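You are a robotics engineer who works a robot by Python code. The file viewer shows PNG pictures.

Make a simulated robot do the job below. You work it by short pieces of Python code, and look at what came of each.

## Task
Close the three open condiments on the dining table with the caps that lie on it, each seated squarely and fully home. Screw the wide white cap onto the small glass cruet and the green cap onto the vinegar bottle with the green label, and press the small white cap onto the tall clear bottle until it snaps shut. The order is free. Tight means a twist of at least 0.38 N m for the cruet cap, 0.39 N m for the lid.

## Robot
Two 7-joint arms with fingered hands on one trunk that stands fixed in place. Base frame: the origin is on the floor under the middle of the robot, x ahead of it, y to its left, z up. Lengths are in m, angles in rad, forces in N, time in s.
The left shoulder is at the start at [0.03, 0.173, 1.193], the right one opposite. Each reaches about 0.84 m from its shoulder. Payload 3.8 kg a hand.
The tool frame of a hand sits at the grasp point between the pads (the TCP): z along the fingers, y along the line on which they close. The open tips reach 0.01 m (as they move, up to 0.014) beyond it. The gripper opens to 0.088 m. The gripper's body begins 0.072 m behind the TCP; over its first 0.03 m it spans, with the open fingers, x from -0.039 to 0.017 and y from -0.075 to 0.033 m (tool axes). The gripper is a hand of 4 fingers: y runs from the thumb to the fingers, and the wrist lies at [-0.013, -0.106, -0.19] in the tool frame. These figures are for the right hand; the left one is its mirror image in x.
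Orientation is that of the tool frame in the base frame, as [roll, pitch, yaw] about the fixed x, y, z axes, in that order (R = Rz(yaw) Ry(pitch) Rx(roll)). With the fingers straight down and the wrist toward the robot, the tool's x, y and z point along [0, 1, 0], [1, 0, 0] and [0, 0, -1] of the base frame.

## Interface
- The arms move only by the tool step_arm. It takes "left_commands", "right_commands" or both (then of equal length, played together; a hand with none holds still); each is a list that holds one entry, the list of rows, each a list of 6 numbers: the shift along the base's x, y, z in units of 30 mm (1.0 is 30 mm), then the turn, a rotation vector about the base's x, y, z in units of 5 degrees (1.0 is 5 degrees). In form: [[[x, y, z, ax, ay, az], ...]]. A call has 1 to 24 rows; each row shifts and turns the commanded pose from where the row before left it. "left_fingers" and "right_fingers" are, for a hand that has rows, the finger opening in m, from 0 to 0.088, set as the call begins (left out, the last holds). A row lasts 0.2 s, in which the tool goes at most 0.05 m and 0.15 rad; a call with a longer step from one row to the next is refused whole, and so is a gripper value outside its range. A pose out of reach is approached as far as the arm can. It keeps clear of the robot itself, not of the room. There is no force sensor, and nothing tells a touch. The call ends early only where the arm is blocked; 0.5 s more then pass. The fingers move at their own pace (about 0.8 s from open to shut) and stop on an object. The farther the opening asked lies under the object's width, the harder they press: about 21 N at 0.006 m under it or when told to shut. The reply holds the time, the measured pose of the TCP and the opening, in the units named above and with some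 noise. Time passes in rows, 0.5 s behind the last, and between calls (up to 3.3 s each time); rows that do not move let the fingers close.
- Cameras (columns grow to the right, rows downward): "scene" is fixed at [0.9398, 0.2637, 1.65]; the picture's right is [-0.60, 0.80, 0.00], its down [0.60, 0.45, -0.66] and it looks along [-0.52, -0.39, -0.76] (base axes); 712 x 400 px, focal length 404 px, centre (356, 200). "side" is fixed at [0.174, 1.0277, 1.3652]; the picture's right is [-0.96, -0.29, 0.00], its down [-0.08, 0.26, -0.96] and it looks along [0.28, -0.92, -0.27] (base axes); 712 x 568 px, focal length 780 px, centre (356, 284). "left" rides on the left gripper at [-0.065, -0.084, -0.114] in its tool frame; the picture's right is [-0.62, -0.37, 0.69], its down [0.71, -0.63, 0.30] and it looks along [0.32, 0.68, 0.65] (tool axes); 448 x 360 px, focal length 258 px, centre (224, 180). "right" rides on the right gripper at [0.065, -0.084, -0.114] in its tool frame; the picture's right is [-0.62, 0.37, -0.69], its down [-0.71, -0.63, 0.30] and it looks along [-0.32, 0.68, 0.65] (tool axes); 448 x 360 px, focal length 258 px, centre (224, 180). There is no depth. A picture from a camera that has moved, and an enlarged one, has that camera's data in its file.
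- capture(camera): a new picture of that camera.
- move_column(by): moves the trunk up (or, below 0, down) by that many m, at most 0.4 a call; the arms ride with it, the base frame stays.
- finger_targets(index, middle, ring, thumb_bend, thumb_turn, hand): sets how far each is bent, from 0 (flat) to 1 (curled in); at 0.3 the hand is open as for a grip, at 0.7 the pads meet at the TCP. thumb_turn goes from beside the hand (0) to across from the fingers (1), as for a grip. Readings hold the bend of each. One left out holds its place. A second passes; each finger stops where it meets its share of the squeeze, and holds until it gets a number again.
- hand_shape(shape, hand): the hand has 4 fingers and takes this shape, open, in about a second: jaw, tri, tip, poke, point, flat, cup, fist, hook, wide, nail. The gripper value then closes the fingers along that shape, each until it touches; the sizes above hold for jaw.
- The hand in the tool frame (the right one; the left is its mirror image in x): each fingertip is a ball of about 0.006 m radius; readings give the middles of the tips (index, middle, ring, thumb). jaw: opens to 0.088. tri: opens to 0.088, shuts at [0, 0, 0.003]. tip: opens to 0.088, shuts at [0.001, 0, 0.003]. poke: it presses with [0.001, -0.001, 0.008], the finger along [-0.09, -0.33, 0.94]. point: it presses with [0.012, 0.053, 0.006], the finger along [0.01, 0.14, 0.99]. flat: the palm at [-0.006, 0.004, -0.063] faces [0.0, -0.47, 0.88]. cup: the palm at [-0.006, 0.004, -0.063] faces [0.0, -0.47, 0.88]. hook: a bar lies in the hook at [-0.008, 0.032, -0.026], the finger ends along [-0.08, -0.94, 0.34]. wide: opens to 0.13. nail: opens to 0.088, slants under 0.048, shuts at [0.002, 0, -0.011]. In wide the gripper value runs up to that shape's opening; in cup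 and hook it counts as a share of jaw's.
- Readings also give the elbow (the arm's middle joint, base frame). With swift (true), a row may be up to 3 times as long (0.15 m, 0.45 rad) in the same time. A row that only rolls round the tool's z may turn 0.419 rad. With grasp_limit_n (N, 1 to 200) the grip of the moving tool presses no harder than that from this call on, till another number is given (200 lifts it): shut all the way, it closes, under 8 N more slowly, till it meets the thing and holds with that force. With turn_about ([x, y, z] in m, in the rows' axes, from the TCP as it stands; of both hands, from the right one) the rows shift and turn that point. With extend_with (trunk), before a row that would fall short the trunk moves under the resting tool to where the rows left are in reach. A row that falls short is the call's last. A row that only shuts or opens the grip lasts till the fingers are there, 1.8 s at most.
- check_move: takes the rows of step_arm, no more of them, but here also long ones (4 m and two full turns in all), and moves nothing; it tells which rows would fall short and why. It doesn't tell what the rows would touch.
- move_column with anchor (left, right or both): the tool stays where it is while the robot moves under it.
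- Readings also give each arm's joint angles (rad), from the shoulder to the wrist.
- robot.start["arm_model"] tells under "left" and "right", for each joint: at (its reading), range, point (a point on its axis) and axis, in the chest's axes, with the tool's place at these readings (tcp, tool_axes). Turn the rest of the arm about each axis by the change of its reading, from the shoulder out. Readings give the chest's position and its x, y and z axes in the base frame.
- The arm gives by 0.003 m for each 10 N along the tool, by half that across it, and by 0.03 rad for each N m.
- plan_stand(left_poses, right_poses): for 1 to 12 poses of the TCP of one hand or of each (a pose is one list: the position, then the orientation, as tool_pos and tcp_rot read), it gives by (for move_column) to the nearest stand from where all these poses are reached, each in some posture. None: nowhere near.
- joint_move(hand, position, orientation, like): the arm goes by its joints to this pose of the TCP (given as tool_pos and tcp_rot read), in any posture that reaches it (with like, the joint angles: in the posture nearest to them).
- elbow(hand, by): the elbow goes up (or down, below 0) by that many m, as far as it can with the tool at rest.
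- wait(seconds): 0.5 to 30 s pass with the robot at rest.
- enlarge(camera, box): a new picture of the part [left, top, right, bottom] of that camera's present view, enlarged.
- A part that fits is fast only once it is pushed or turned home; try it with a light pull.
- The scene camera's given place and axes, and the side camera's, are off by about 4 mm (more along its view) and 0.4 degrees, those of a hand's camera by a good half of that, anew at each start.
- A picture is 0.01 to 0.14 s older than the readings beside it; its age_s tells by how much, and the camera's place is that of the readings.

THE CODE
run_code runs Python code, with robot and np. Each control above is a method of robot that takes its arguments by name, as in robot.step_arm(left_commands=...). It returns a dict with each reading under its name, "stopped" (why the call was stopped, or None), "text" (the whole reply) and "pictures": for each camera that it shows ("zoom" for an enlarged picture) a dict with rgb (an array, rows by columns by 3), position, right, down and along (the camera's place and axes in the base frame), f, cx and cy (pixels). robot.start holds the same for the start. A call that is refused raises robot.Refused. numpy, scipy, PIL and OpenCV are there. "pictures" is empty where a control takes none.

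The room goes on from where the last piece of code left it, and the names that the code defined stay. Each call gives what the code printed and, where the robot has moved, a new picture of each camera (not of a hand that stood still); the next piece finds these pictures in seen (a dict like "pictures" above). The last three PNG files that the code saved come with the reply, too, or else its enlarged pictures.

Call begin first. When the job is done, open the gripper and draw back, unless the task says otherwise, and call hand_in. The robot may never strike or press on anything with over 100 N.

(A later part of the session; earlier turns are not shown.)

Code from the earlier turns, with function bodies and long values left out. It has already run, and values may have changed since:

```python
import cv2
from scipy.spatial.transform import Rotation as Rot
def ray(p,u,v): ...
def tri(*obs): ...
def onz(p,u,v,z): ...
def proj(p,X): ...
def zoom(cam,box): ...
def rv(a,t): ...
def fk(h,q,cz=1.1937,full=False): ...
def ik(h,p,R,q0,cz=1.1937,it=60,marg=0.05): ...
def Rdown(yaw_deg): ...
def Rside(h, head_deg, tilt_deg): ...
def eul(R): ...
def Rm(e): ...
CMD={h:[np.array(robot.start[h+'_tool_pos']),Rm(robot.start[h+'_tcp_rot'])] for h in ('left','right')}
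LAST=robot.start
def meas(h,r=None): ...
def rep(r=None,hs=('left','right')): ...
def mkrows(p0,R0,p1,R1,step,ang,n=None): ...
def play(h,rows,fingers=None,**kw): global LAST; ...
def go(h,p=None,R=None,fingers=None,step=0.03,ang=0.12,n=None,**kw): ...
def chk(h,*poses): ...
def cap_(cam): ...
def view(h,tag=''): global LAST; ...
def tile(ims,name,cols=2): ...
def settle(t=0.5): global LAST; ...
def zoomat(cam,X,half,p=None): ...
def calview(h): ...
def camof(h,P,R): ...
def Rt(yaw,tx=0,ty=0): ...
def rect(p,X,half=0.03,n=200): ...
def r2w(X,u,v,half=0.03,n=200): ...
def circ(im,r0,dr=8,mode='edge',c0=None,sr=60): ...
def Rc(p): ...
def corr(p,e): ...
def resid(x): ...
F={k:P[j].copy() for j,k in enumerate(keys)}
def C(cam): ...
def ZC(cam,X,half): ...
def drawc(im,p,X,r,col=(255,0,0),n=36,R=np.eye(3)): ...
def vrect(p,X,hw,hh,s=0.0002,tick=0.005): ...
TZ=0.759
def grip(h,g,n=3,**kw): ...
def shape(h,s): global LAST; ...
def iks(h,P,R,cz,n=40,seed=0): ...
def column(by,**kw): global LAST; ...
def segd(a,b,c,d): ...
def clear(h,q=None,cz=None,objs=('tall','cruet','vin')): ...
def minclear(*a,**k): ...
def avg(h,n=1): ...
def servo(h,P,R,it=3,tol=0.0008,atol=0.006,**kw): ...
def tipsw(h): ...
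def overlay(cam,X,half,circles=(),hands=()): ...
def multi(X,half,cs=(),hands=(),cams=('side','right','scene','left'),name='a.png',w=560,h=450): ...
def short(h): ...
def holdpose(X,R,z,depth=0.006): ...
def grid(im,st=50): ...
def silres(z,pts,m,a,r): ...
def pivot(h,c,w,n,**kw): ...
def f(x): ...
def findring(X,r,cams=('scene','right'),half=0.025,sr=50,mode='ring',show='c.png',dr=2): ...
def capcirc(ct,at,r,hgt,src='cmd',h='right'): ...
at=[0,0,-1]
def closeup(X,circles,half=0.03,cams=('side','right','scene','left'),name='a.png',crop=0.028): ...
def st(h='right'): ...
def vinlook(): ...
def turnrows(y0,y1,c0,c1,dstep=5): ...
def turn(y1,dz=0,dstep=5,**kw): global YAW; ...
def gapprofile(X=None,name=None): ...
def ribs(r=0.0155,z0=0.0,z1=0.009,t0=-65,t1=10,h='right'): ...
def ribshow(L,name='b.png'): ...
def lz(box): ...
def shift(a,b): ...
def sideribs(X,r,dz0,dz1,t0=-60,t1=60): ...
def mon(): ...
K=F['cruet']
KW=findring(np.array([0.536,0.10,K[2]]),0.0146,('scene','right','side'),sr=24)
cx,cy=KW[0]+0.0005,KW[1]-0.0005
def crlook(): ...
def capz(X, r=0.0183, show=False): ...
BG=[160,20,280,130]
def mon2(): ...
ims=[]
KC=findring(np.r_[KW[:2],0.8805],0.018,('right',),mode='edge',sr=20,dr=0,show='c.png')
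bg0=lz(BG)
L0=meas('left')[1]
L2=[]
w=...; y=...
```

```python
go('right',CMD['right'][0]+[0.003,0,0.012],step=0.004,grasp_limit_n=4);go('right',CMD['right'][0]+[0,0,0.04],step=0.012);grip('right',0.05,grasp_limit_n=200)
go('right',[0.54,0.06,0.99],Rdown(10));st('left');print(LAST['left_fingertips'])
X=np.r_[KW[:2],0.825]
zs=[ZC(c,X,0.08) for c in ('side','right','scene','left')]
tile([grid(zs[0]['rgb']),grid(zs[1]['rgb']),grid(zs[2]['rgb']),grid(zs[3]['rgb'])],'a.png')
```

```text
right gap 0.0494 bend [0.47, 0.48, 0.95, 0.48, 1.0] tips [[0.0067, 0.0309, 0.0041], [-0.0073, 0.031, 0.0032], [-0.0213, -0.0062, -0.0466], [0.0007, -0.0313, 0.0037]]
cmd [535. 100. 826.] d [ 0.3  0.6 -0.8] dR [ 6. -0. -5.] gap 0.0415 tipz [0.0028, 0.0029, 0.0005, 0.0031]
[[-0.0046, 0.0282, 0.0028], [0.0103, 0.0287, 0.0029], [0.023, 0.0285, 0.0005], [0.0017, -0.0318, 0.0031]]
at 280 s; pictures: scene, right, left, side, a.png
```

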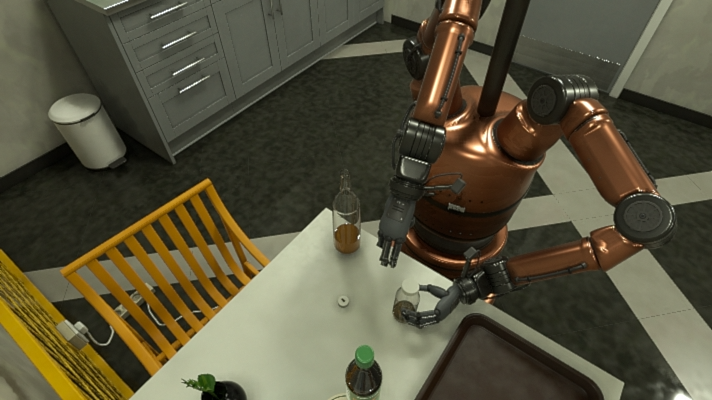

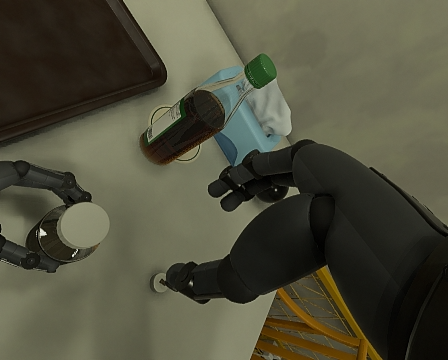

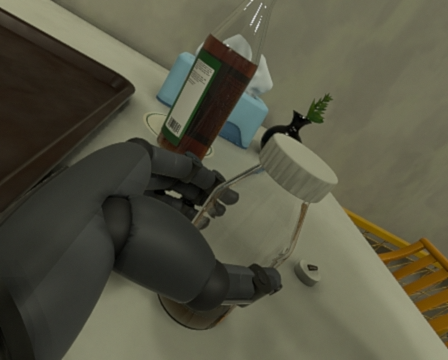

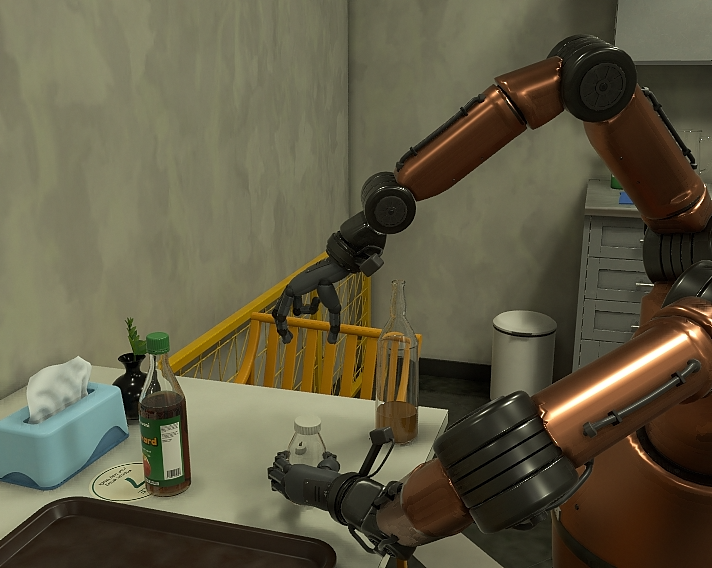

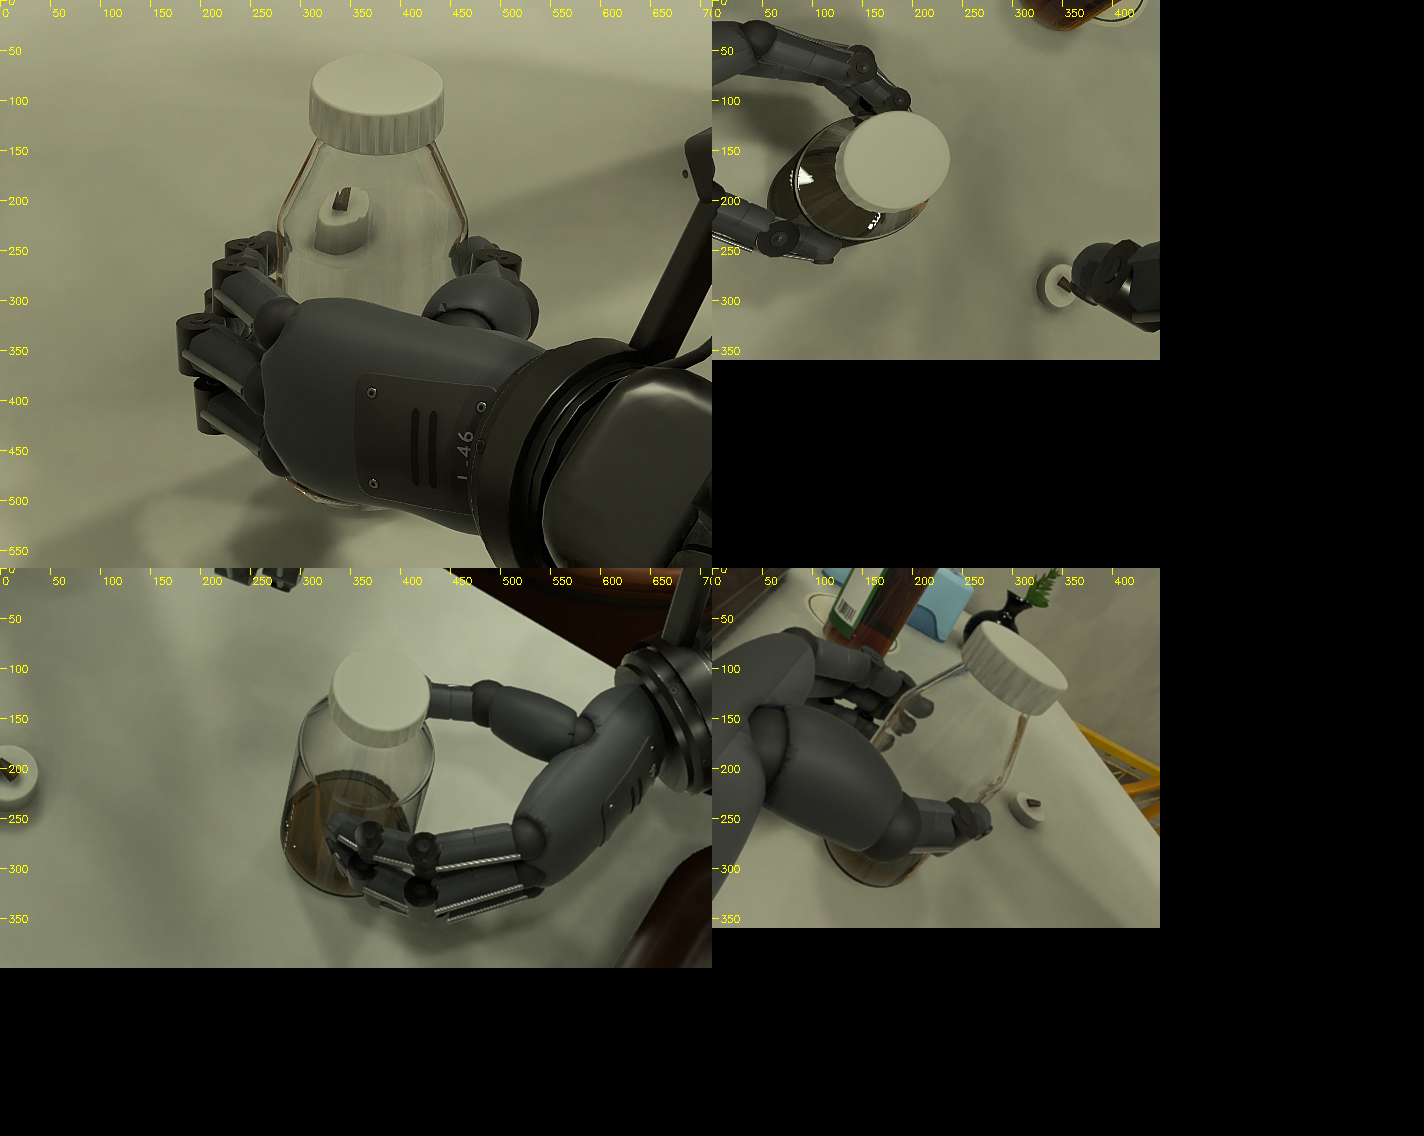

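```python
grip('left',0.0,grasp_limit_n=3);grip('left',0.06);grip('left',0.075,grasp_limit_n=200)
KC=findring(np.r_[KW[:2],0.8805],0.018,('right','scene','side'),mode='edge',sr=30,dr=0,show='c.png')
tile([capz(np.r_[KC[:2],K[2]]),vrect(ZC('left',KC,0.04),KC,0.026,0.024,0.0001,0.002)],'b.png')
```

```text
left gap 0.0487 bend [0.49, 0.48, 0.48, 0.47, 1.0] tips [[-0.0045, 0.0292, 0.0034], [0.0088, 0.0295, 0.0043], [0.022, 0.0305, 0.0], [0.0006, -0.0322, 0.0027]]
left gap 0.0621 bend [0.43, 0.43, 0.43, 0.41, 0.99] tips [[-0.0055, 0.0349, 0.0035], [0.0097, 0.0357, 0.0033], [0.0232, 0.0363, 0.0005], [-0.0005, -0.0367, 0.0026]]
left gap 0.0763 bend [0.36, 0.36, 0.36, 0.35, 0.98] tips [[-0.0053, 0.0431, 0.0036], [0.0082, 0.0429, 0.0032], [0.0232, 0.0445, -0.0001], [-0.0002, -0.0438, 0.0025]]
right [0.5372 0.0997 0.8805] 36.6
scene [0.5369 0.0994 0.8805] 36.3
side [0.5374 0.099  0.8805] 36.7
tri (array([0.5371, 0.0996, 0.8809]), [0.0001, 0.0001, 0.0])
   cap bottom z 0.8837
at 283 s; pictures: scene, left, side, c.png, b.png
```

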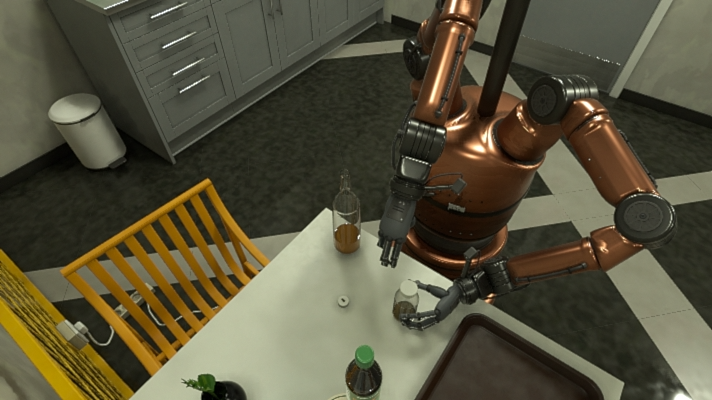

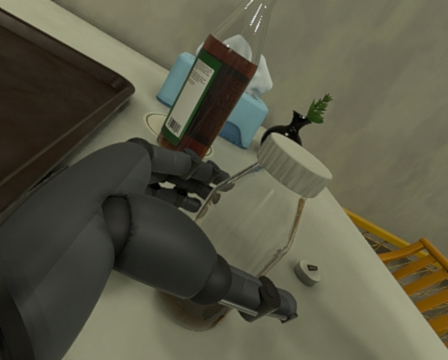

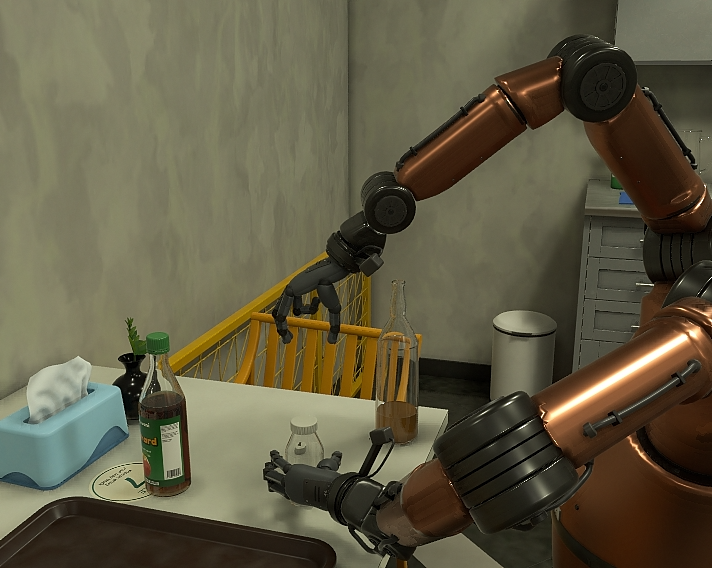

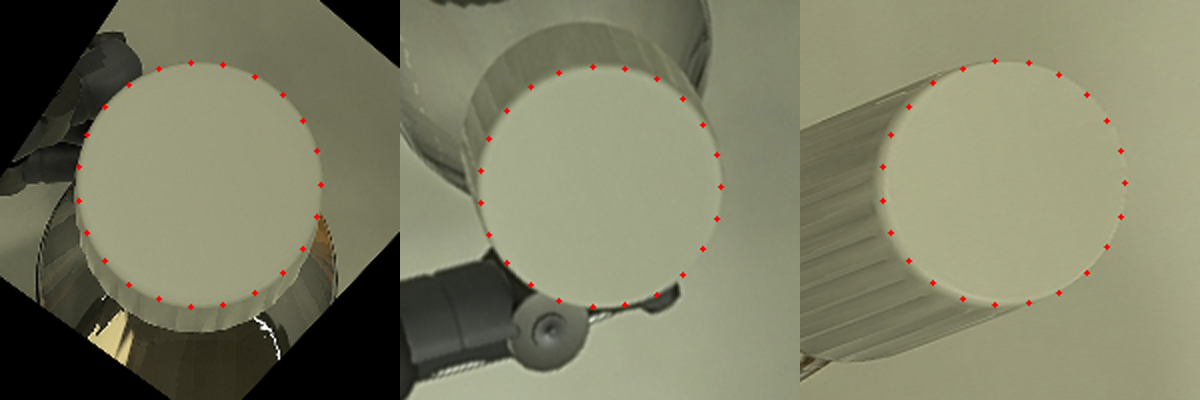

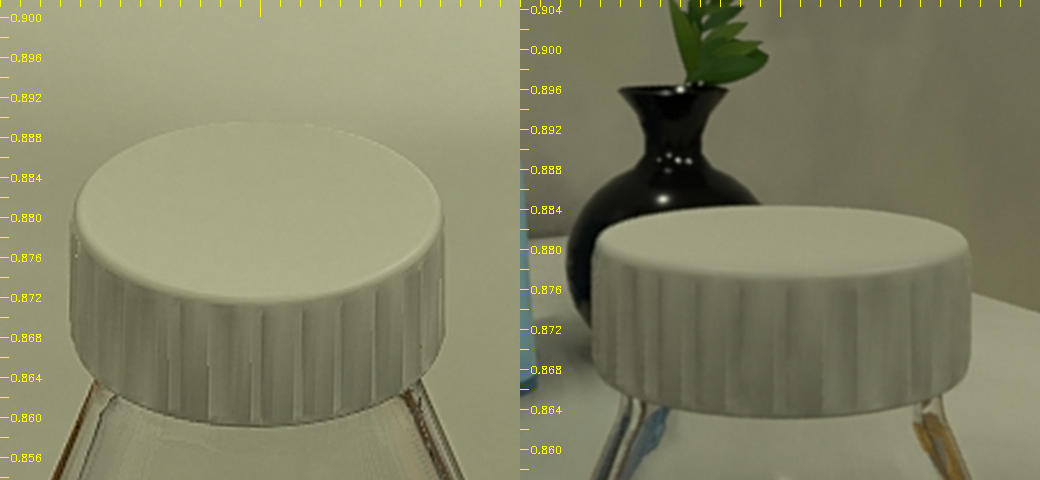

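```python
RK=Rside('left',-68,13);PK=holdpose(KC,RK,0.826,0.0)-[0.0005,0.0005,0]
go('left',PK,RK,ang=0.05);grip('left',0.062);grip('left',0.0,n=5,grasp_limit_n=200)
b0=cap_('left')['rgb']
go('left',CMD['left'][0]+[0,0,0.012],step=0.004)
PP=np.array([0.605,0.135,0.826])
go('left',PP+[0,0,0.012],step=0.012);go('left',PP,step=0.003);rep(hs=['left'])
b1=cap_('left')['rgb'];tile([b0,b1],'a.png')
KP=findring(np.r_[PP[:2],0.8809],0.018,('right','scene','side'),mode='edge',sr=30,dr=0,show='c.png')
S=F['small'];q=LAST['right_joint angles']
for y in (-15,-25,-35):
    q,e=ik('right',np.r_[S[:2],0.77],Rdown(y),q,LAST['chest position'][2]);print(y,round(e,4),q.round(2),minclear('right',q,objs=('tall',)),np.r_[S[:2],0.77]+Rdown(y)@[0.065,-0.084,-0.114])
```

```text
left gap 0.0625 bend [0.42, 0.42, 0.42, 0.41, 0.99] tips [[-0.0055, 0.0369, 0.0039], [0.0095, 0.0367, 0.0025], [0.0226, 0.0379, -0.0001], [0.0007, -0.0376, 0.0032]]
left gap 0.0429 bend [0.49, 0.49, 0.49, 0.53, 1.0] tips [[-0.0056, 0.0295, 0.003], [0.0094, 0.0293, 0.0037], [0.0231, 0.0294, 0.0003], [-0.0004, -0.0299, 0.0026]]
left p [0.6057 0.1359 0.8264] dp(mm) [0.7 0.9 0.4] dR(mrad) [ 0.2  1.9 -3.2] gap 0.042 q [0.894, 1.381, 0.679, 1.606, -1.218, -0.534, 1.049] cz 1.0959 stop None
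right [0.6064 0.1356 0.8809] 36.7
scene [0.6058 0.1359 0.8809] 36.5
side [0.6062 0.1356 0.8809] 36.7
tri (array([0.606 , 0.1358, 0.8812]), [0.0003, 0.0002, 0.0001])
-15 0.0 [-0.73  1.45 -0.79  1.46  0.31  0.04  0.54] [(('tall', 'fore'), np.float64(0.031)), (('tall', 'wrist'), np.float64(0.038)), (('tall', 'cam'), np.float64(0.133))] [0.5356 0.0542 0.884 ]
-25 0.0001 [-0.81  1.56 -0.93  1.41  0.44  0.19  0.69] [(('tall', 'fore'), np.float64(0.048)), (('tall', 'wrist'), np.float64(0.053)), (('tall', 'cam'), np.float64(0.15))] [0.5512 0.0641 0.884 ]
-35 0.0001 [-0.87  1.66 -1.05  1.33  0.53  0.37  0.87] [(('tall', 'wrist'), np.float64(0.065)), (('tall', 'fore'), np.float64(0.066)), (('tall', 'cam'), np.float64(0.164))] [0.5684 0.0711 0.884 ]
at 291 s; pictures: scene, left, side, a.png, c.png
```

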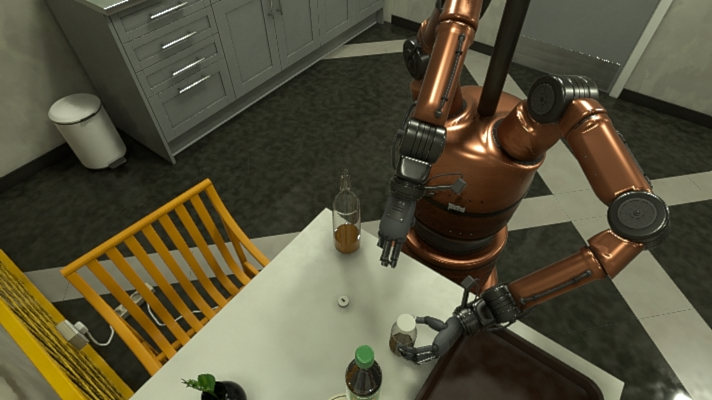

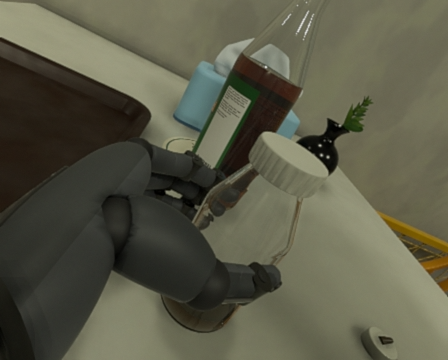

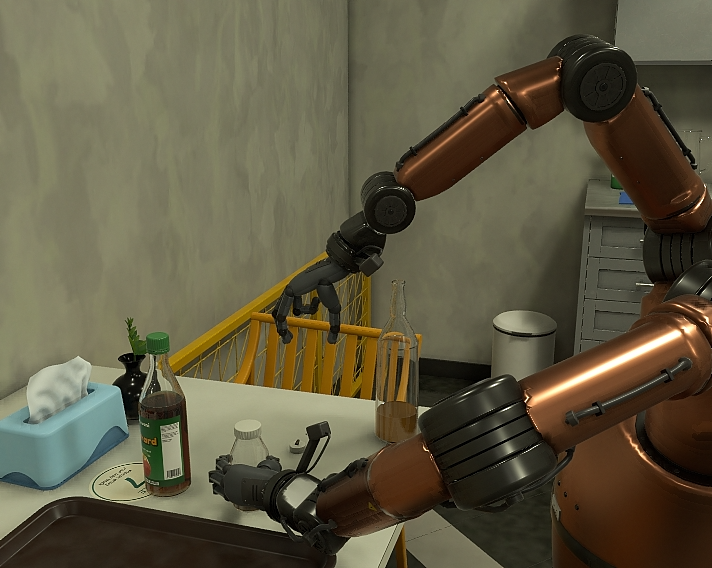

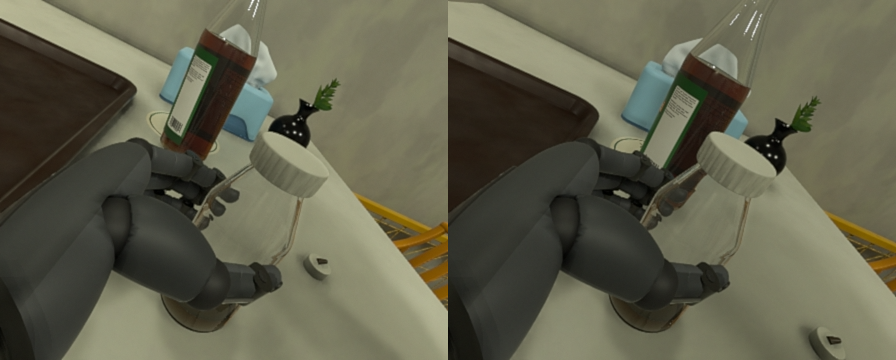

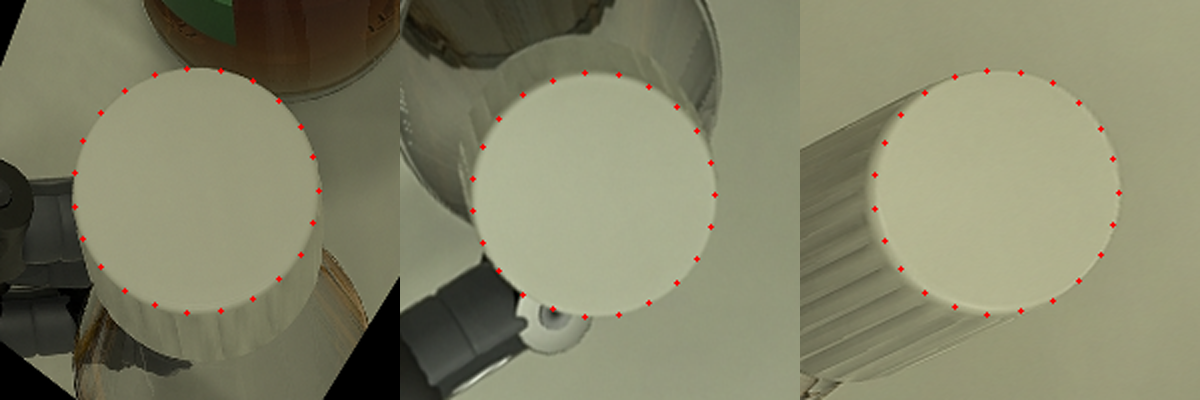

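```python
Rs=Rdown(-25)
chk('right',([S[0],S[1],0.98],Rs),([S[0],S[1],0.85],Rs),([S[0],S[1],0.769],Rs))
go('right',[S[0],S[1],0.98],Rs,fingers=0.042);go('right',[S[0],S[1],0.86],step=0.02);print(minclear('right',objs=('tall',)))
go('right',[S[0],S[1],0.80],step=0.012);st();print(minclear('right',objs=('tall',)))
cs=[(S,0.0127),(np.r_[S[:2],TZ],0.013)]
multi(S+[0,0,0.012],0.04,cs,['right'])
```

```text
every row is in reach
right fingertips at the last pose, as now bent (base frame): [[0.632, -0.035, 0.768], [0.626, -0.048, 0.769], [0.587, -0.045, 0.818], [0.573, -0.015, 0.768]]
[(('tall', 'wrist'), np.float64(0.067)), (('tall', 'fore'), np.float64(0.071)), (('tall', 'cam'), np.float64(0.159))]
cmd [599.9 -30.3 800. ] d [0.8 2.5 1.6] dR [-1. -0. -2.] gap 0.0415 tipz [0.0028, 0.0026, -0.0461, 0.002]
[(('tall', 'wrist'), np.float64(0.057)), (('tall', 'fore'), np.float64(0.061)), (('tall', 'cam'), np.float64(0.152))]
at 296 s; pictures: scene, right, side, a.png
```

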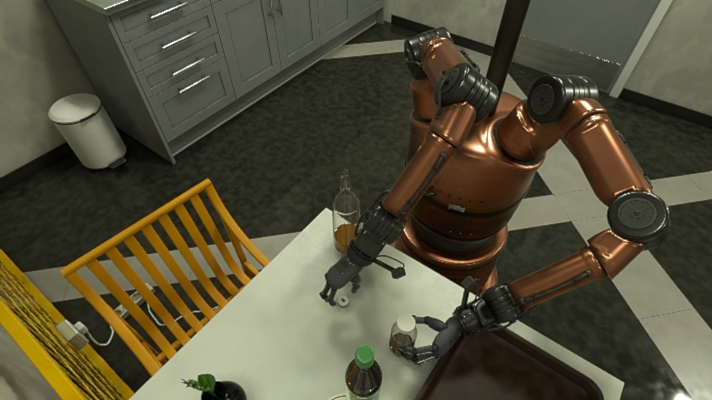

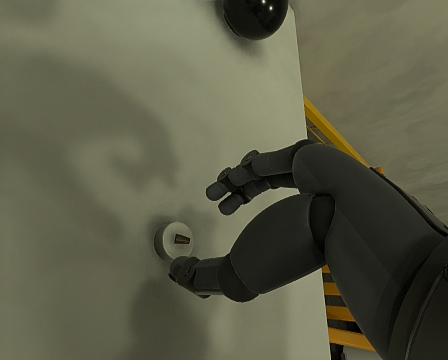

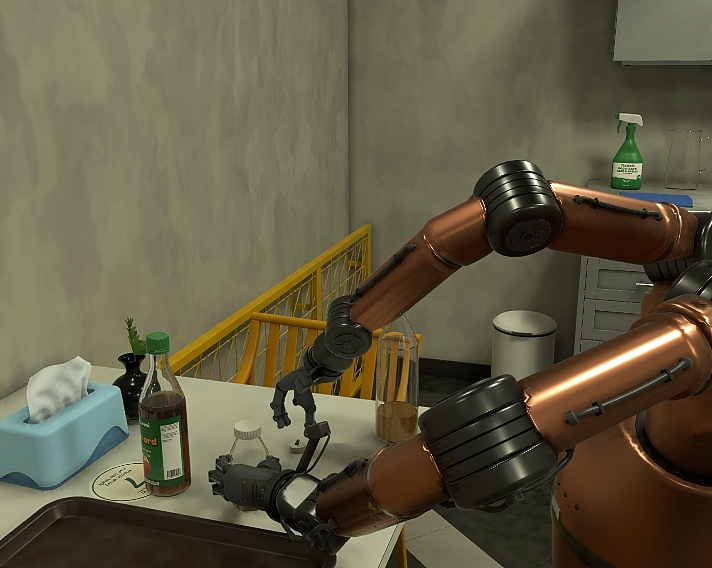

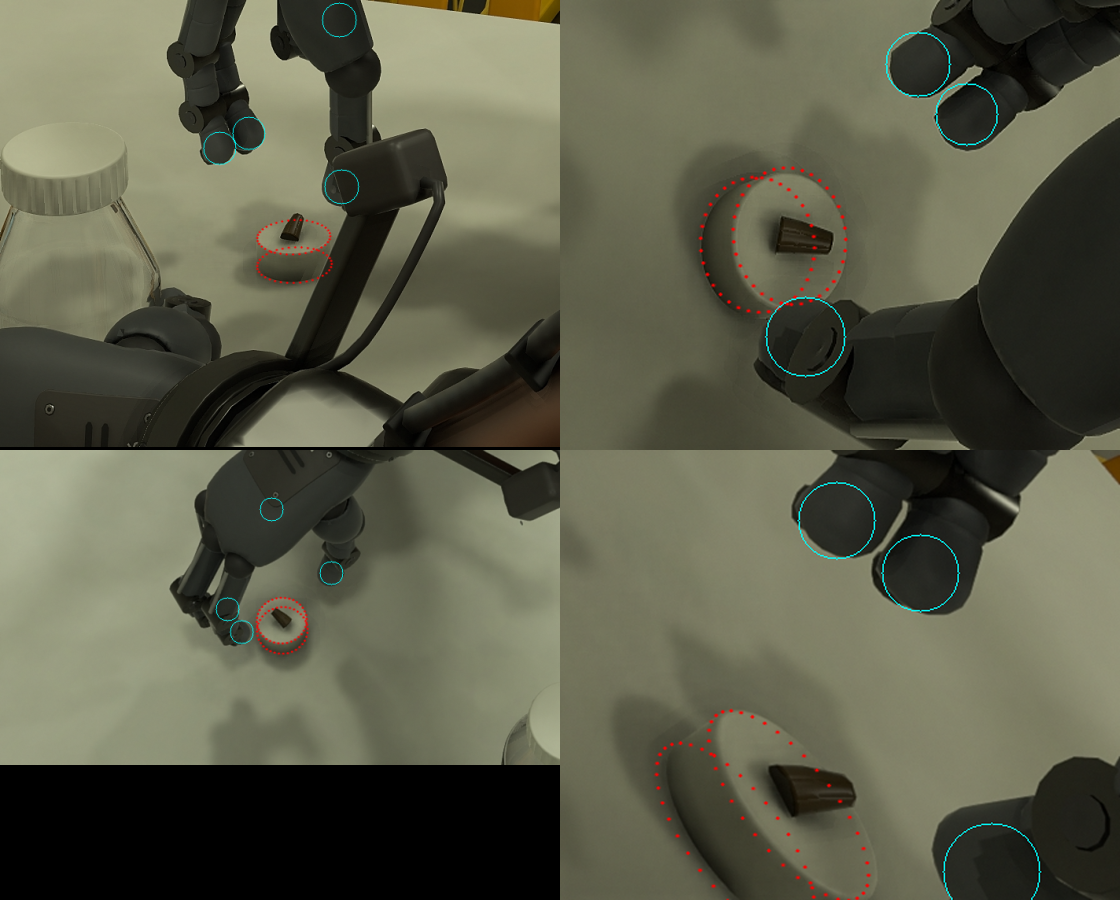

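```python
go('right',[S[0]-0.0005,S[1]-0.001,0.776],step=0.008,fingers=0.036);st()
for z in (0.772,0.770,0.7687):
    go('right',[S[0]-0.0005,S[1]-0.001,z],n=1);st()
grip('right',0.0,n=4,grasp_limit_n=9);st()
closeup(S,cs,crop=0.028,name='b.png')
go('right',CMD['right'][0]+[0,0,0.03],step=0.006);st()
ct=np.array([0,-0.0005,0.0])
closeup(meas('right')[0],capcirc(ct,at,0.013,0.0105,'m'),crop=0.028)
```

```text
cmd [599.4 -31.3 776. ] d [1.9 2.6 1.6] dR [-1. -0. -2.] gap 0.0364 tipz [0.0028, 0.0028, -0.0461, 0.0015]
cmd [599.4 -31.3 772. ] d [1.1 2.3 1.9] dR [-1. -0.  1.] gap 0.0366 tipz [0.0028, 0.0028, -0.0461, 0.0015]
cmd [599.4 -31.3 770. ] d [2.9 2.2 2.2] dR [-2.  2. -1.] gap 0.0366 tipz [0.0028, 0.0028, -0.0461, 0.0015]
cmd [599.4 -31.3 768.7] d [0.6 3.1 1.1] dR [-4. -1. -0.] gap 0.0366 tipz [0.0028, 0.0028, -0.0461, 0.0015]
right gap 0.0197 bend [0.62, 0.61, 0.99, 0.6, 1.0] tips [[0.007, 0.0153, 0.0031], [-0.007, 0.016, 0.0025], [-0.0211, -0.0057, -0.0516], [-0.0003, -0.0175, 0.0018]]
cmd [599.4 -31.3 768.7] d [0.6 2.9 1.1] dR [-4. -1. -0.] gap 0.0197 tipz [0.0031, 0.0025, -0.0516, 0.0018]
cmd [599.4 -31.3 798.7] d [0.2 1.5 4. ] dR [-4. -1. -0.] gap 0.0197 tipz [0.0031, 0.0025, -0.0551, 0.0018]
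at 302 s; pictures: scene, right, side, b.png, a.png
```

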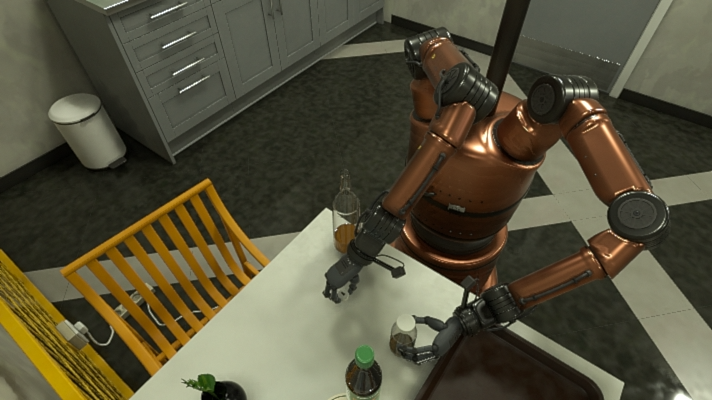

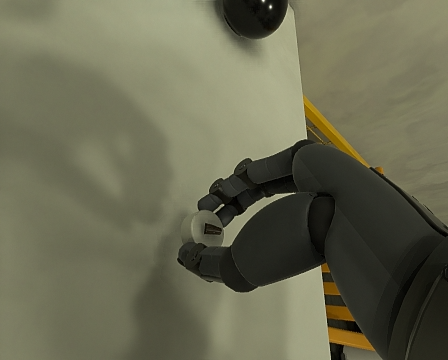

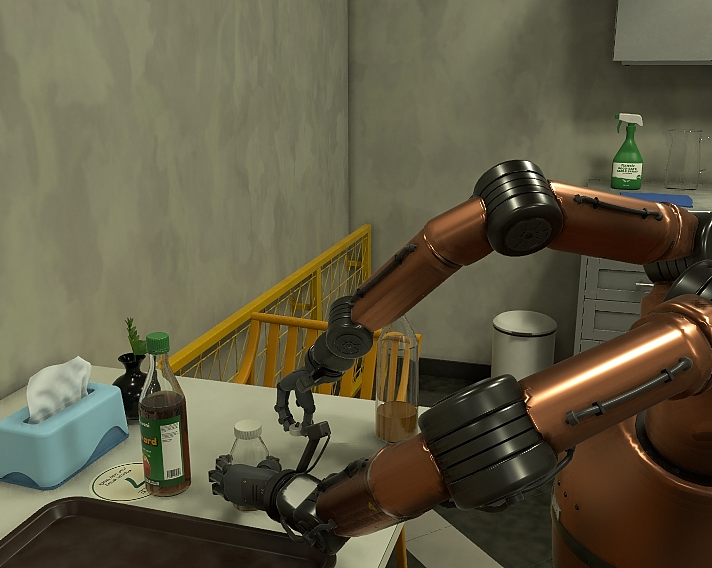

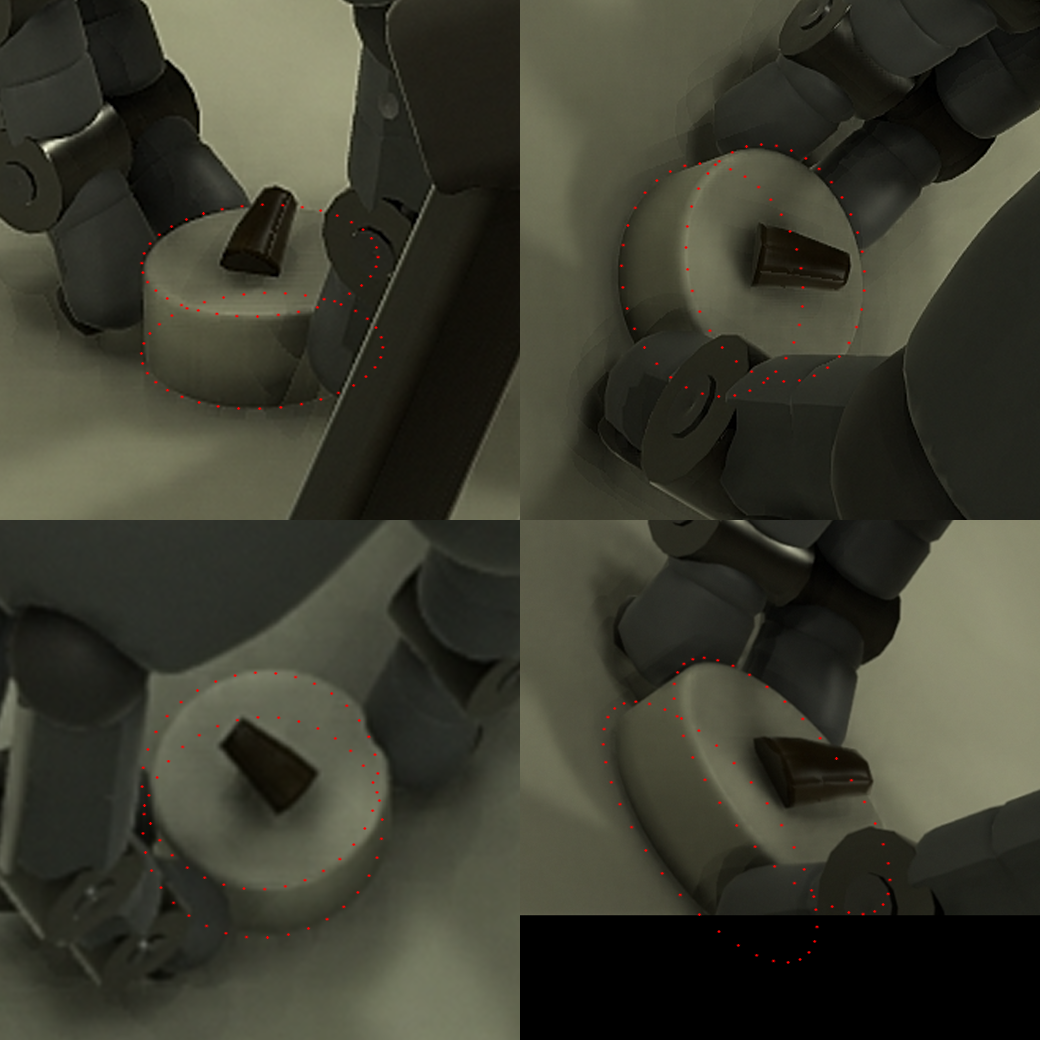

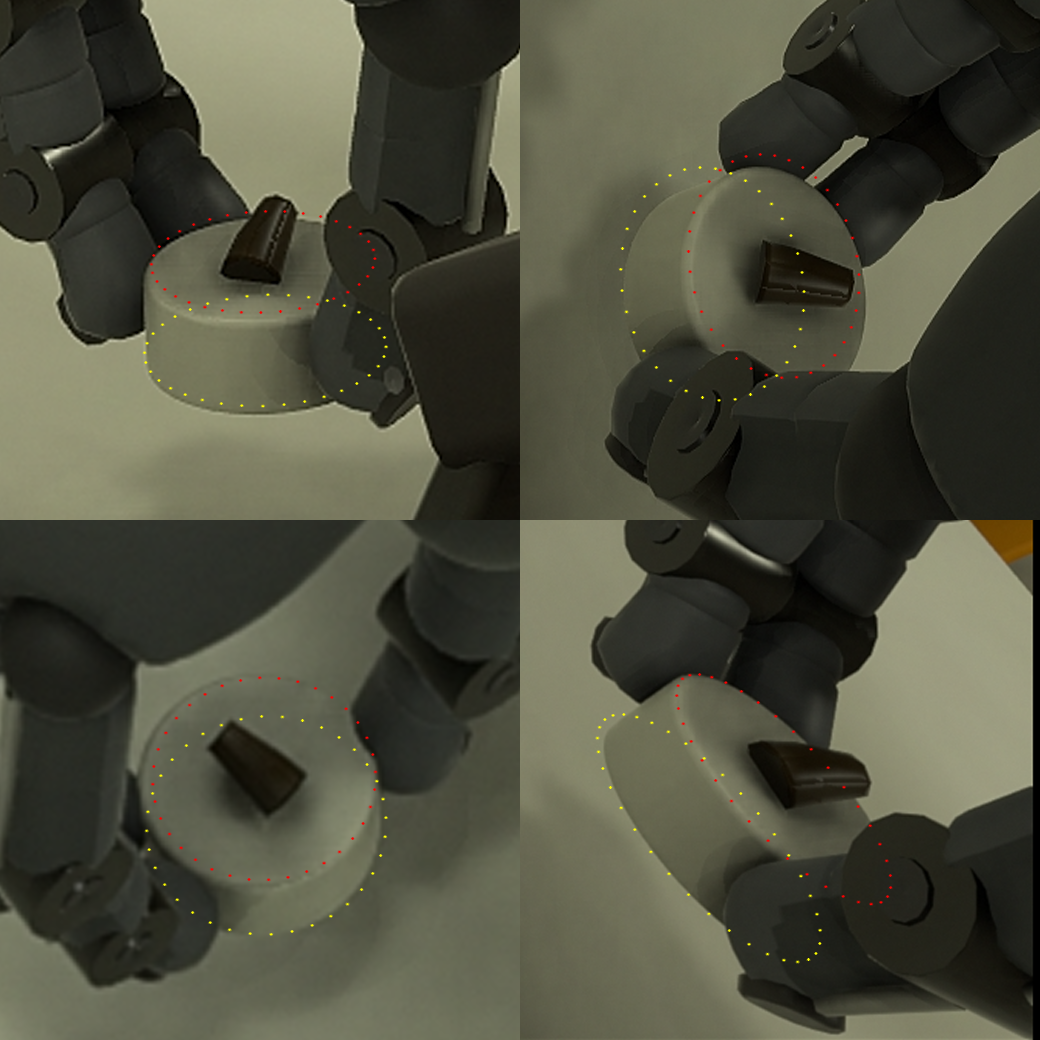

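```python
T=F['tall']
go('right',[S[0],S[1],0.95],step=0.02);go('right',[0.56,-0.07,1.10],Rdown(0),step=0.025);go('right',[0.50,-0.12,1.12],Rdown(10),step=0.025)
CR_PARK=(CMD['left'][0].copy(),CMD['left'][1].copy())
grip('left',0.0,grasp_limit_n=3);grip('left',0.06);grip('left',0.085,grasp_limit_n=200)
go('left',CMD['left'][0]-RK[:,2]*0.06+[0,0,0.015],step=0.012)
RT=Rside('left',-80,2);PT=holdpose(T,RT,0.885,0.018)-RT[:,1]*0.002;preT=PT-RT[:,2]*0.10
print(CMD['left'][0],preT,PT)
chk('left',([0.48,0.17,0.89],RT),(preT,RT),(PT,RT))
T1=findring(T,0.0098,('right','scene','side'),sr=16,show='c.png');rep()
```

```text
left gap 0.0483 bend [0.49, 0.49, 0.49, 0.48, 1.0] tips [[-0.005, 0.0297, 0.0032], [0.0089, 0.0293, 0.003], [0.0228, 0.0297, 0.0001], [0.0006, -0.031, 0.0032]]
left gap 0.0621 bend [0.42, 0.42, 0.43, 0.42, 0.99] tips [[-0.0055, 0.036, 0.0041], [0.009, 0.0355, 0.004], [0.0225, 0.0363, 0.0003], [0.0012, -0.0365, 0.0028]]
left gap 0.0859 bend [0.32, 0.32, 0.31, 0.33, 0.97] tips [[-0.0062, 0.0478, 0.0025], [0.0084, 0.0486, 0.004], [0.0229, 0.0485, 0.0006], [-0.0002, -0.0487, 0.0022]]
[0.5831 0.1892 0.8545] [ 0.4436 -0.0448  0.8879] [ 0.461  -0.1432  0.8844]
every row is in reach
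left fingertips at the last pose, as now bent (base frame): [[0.509, -0.138, 0.89], [0.509, -0.138, 0.875], [0.51, -0.134, 0.861], [0.414, -0.153, 0.883]]
right [ 0.4582 -0.1258  1.0275] 19.3
scene [ 0.4605 -0.1249  1.0275] 20.5
side [ 0.4598 -0.1241  1.0275] 20.5
tri (array([ 0.4595, -0.1259,  1.0266]), [0.001, 0.0004, 0.0009])
left p [0.5833 0.1893 0.8544] dp(mm) [ 0.2  0.1 -0.1] dR(mrad) [-0.4  3.4 -3. ] gap 0.0859 q [1.023, 1.258, 0.705, 1.702, -1.367, -0.515, 1.199] cz 1.0944 stop None
right p [ 0.502  -0.1172  1.1208] dp(mm) [2.  2.8 0.8] dR(mrad) [-0.9 -0.8 -4.3] gap 0.0195 q [-1.005, 0.318, -0.899, 1.859, -0.12, 0.482, 0.014] cz 1.0944 stop None
at 312 s; pictures: scene, right, left, side, c.png
```

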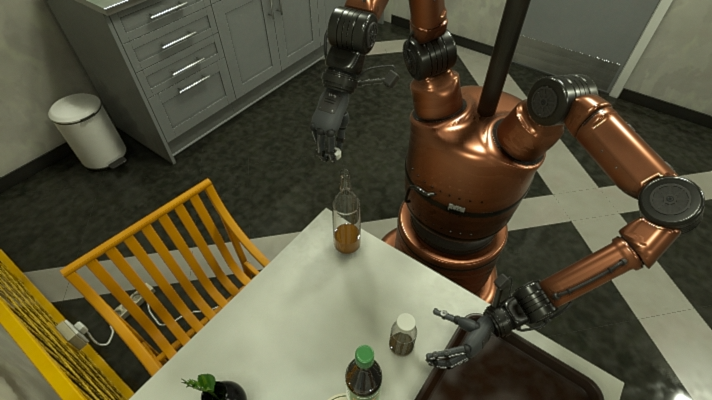

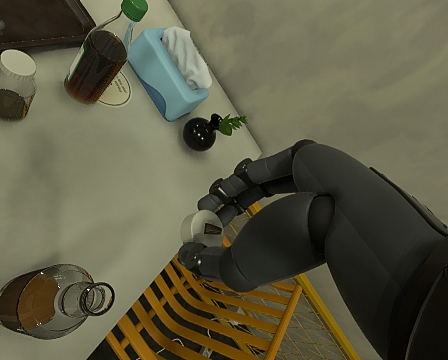

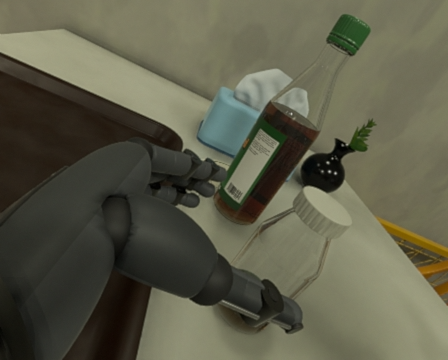

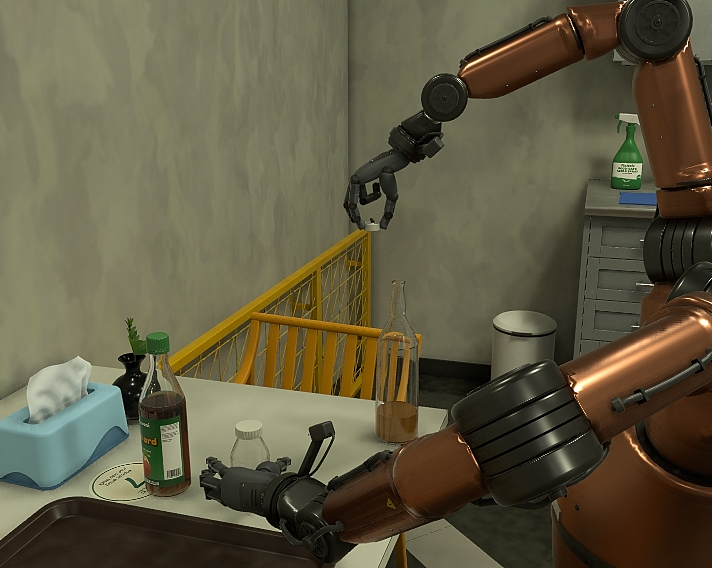

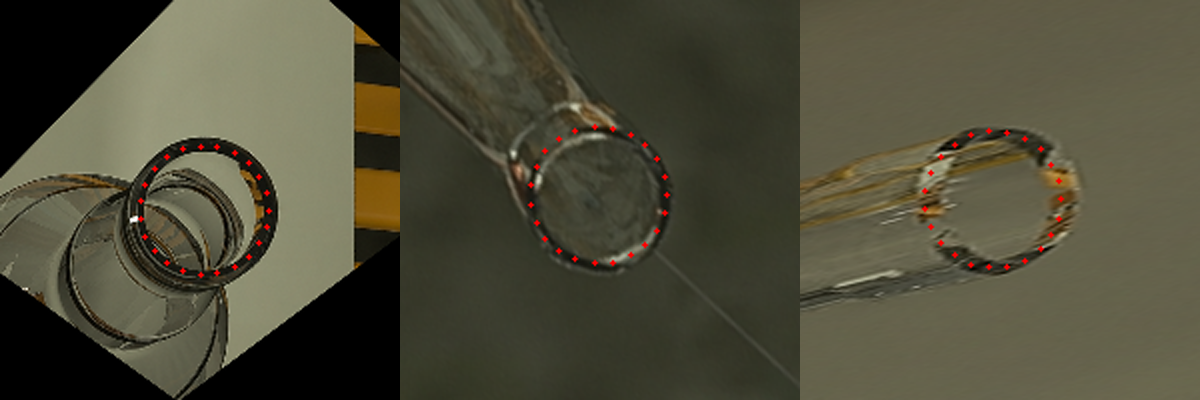

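```python
go('left',[0.48,0.195,0.89],RT,step=0.02,fingers=0.10);go('left',preT,step=0.025);rep(hs=['left']);print(LAST['left_elbow'])
go('left',PT-RT[:,2]*0.03,step=0.012);go('left',PT,step=0.006,fingers=0.094);rep(hs=['left'])
cs=[(T,0.01),(np.r_[T[:2],TZ],0.033),(np.r_[T[:2],0.885],0.0345)]
multi(np.r_[T[:2],0.90],0.15,cs,['left'])
```

```text
left p [ 0.4429 -0.0448  0.8865] dp(mm) [-0.7 -0.  -1.4] dR(mrad) [ 5.9  0.6 -2.7] gap 0.0998 q [0.848, 1.485, 0.682, 2.169, -0.916, -0.824, 0.513] cz 1.0962 stop None
[0.2642, 0.3883, 1.0191]
left p [ 0.4614 -0.1436  0.883 ] dp(mm) [ 0.4 -0.4 -1.4] dR(mrad) [ 5.9  0.6 -2.7] gap 0.0925 q [0.579, 1.649, 0.737, 2.002, -0.724, -0.913, 0.389] cz 1.0962 stop None
at 320 s; pictures: scene, left, side, a.png
```

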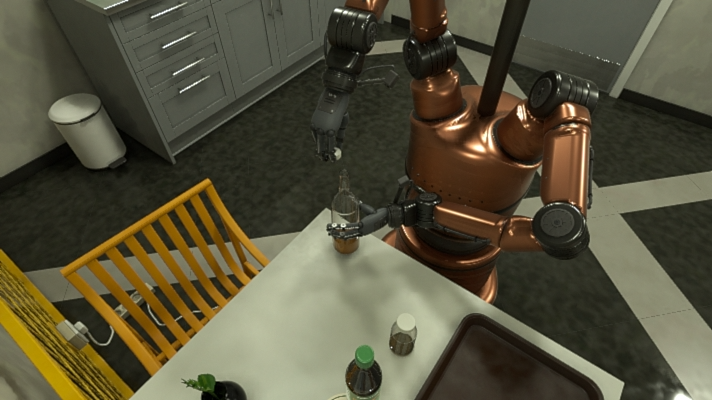

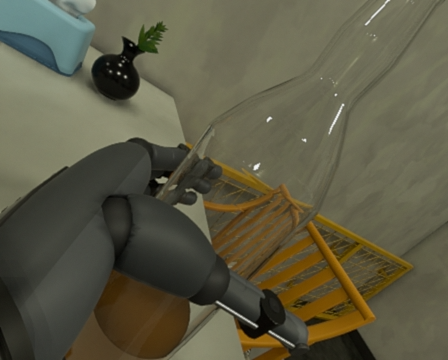

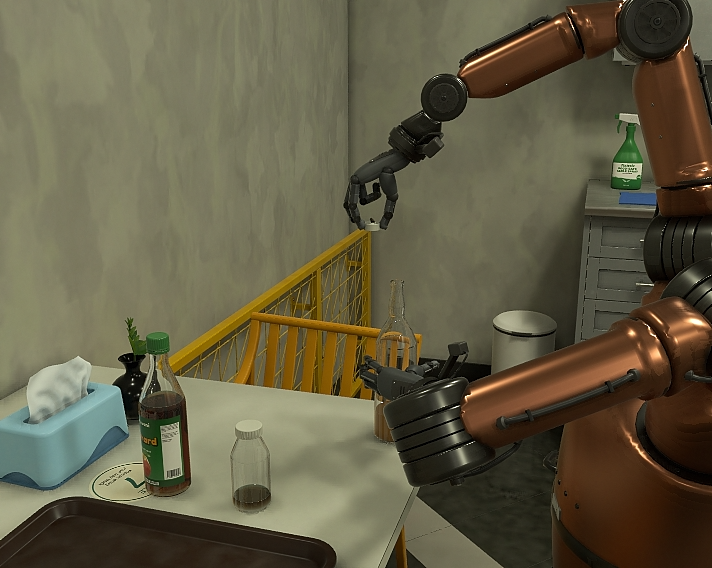

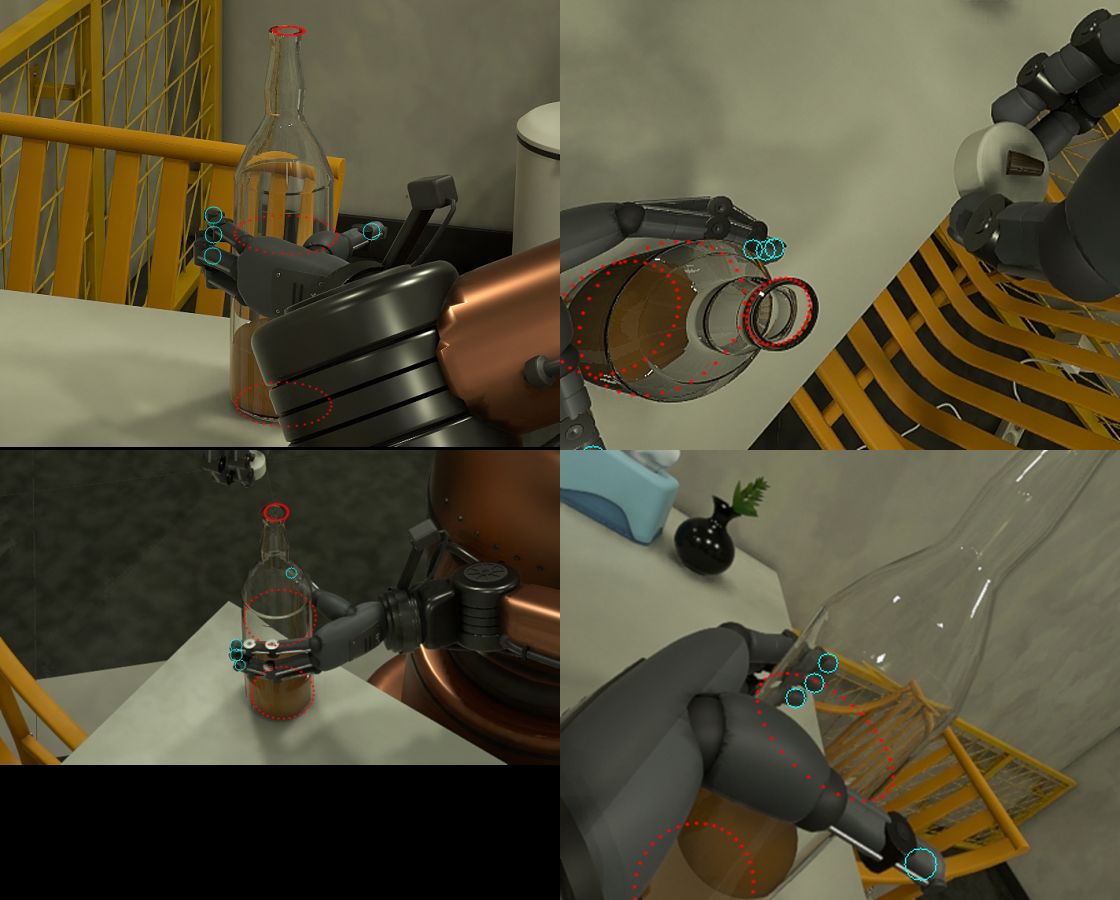

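```python
grip('left',0.075);grip('left',0.0,n=5,grasp_limit_n=200);rep(hs=['left'])
T1=findring(T,0.0098,('right','scene','side'),sr=30,show='c.png')
X=np.r_[T1[:2],0.90];z=ZC('side',X,0.15);im=vrect(z,X,0.055,0.15,0.0004,0.01);cv2.line(im,(im.shape[1]//2,0),(im.shape[1]//2,im.shape[0]),(255,0,0),1)
z2=ZC('scene',np.r_[T1[:2],0.85],0.1);im2=z2['rgb'].copy()
for zz,r in ((0.765,0.0345),(0.925,0.0345),(T1[2],0.011)): drawc(im2,z2,np.r_[T1[:2],zz],r)
tile([im,cv2.resize(im2[:,180:530],None,fx=1.8,fy=1.8)],'a.png')
```

```text
left gap 0.0724 bend [0.33, 0.39, 0.4, 0.38, 0.99] tips [[-0.0048, 0.0463, 0.003], [0.0089, 0.0399, 0.0028], [0.0227, 0.0398, -0.0009], [-0.0003, -0.039, 0.0036]]
left gap 0.0605 bend [0.38, 0.44, 0.42, 0.44, 0.99] tips [[-0.0054, 0.0398, 0.0039], [0.009, 0.0347, 0.0022], [0.0225, 0.0368, -0.0001], [-0.0007, -0.0325, 0.0035]]
left p [ 0.4615 -0.1436  0.8829] dp(mm) [ 0.5 -0.4 -1.5] dR(mrad) [ 3.6  2.  -2.9] gap 0.0605 q [0.581, 1.649, 0.737, 2.002, -0.724, -0.913, 0.391] cz 1.0962 stop None
right [ 0.4593 -0.1287  1.0275] 19.3
scene [ 0.4616 -0.1279  1.0275] 20.4
side [ 0.4608 -0.1272  1.0275] 20.4
tri (array([ 0.4605, -0.1288,  1.0266]), [0.0009, 0.0004, 0.0008])
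at 323 s; pictures: scene, left, side, c.png, a.png
```

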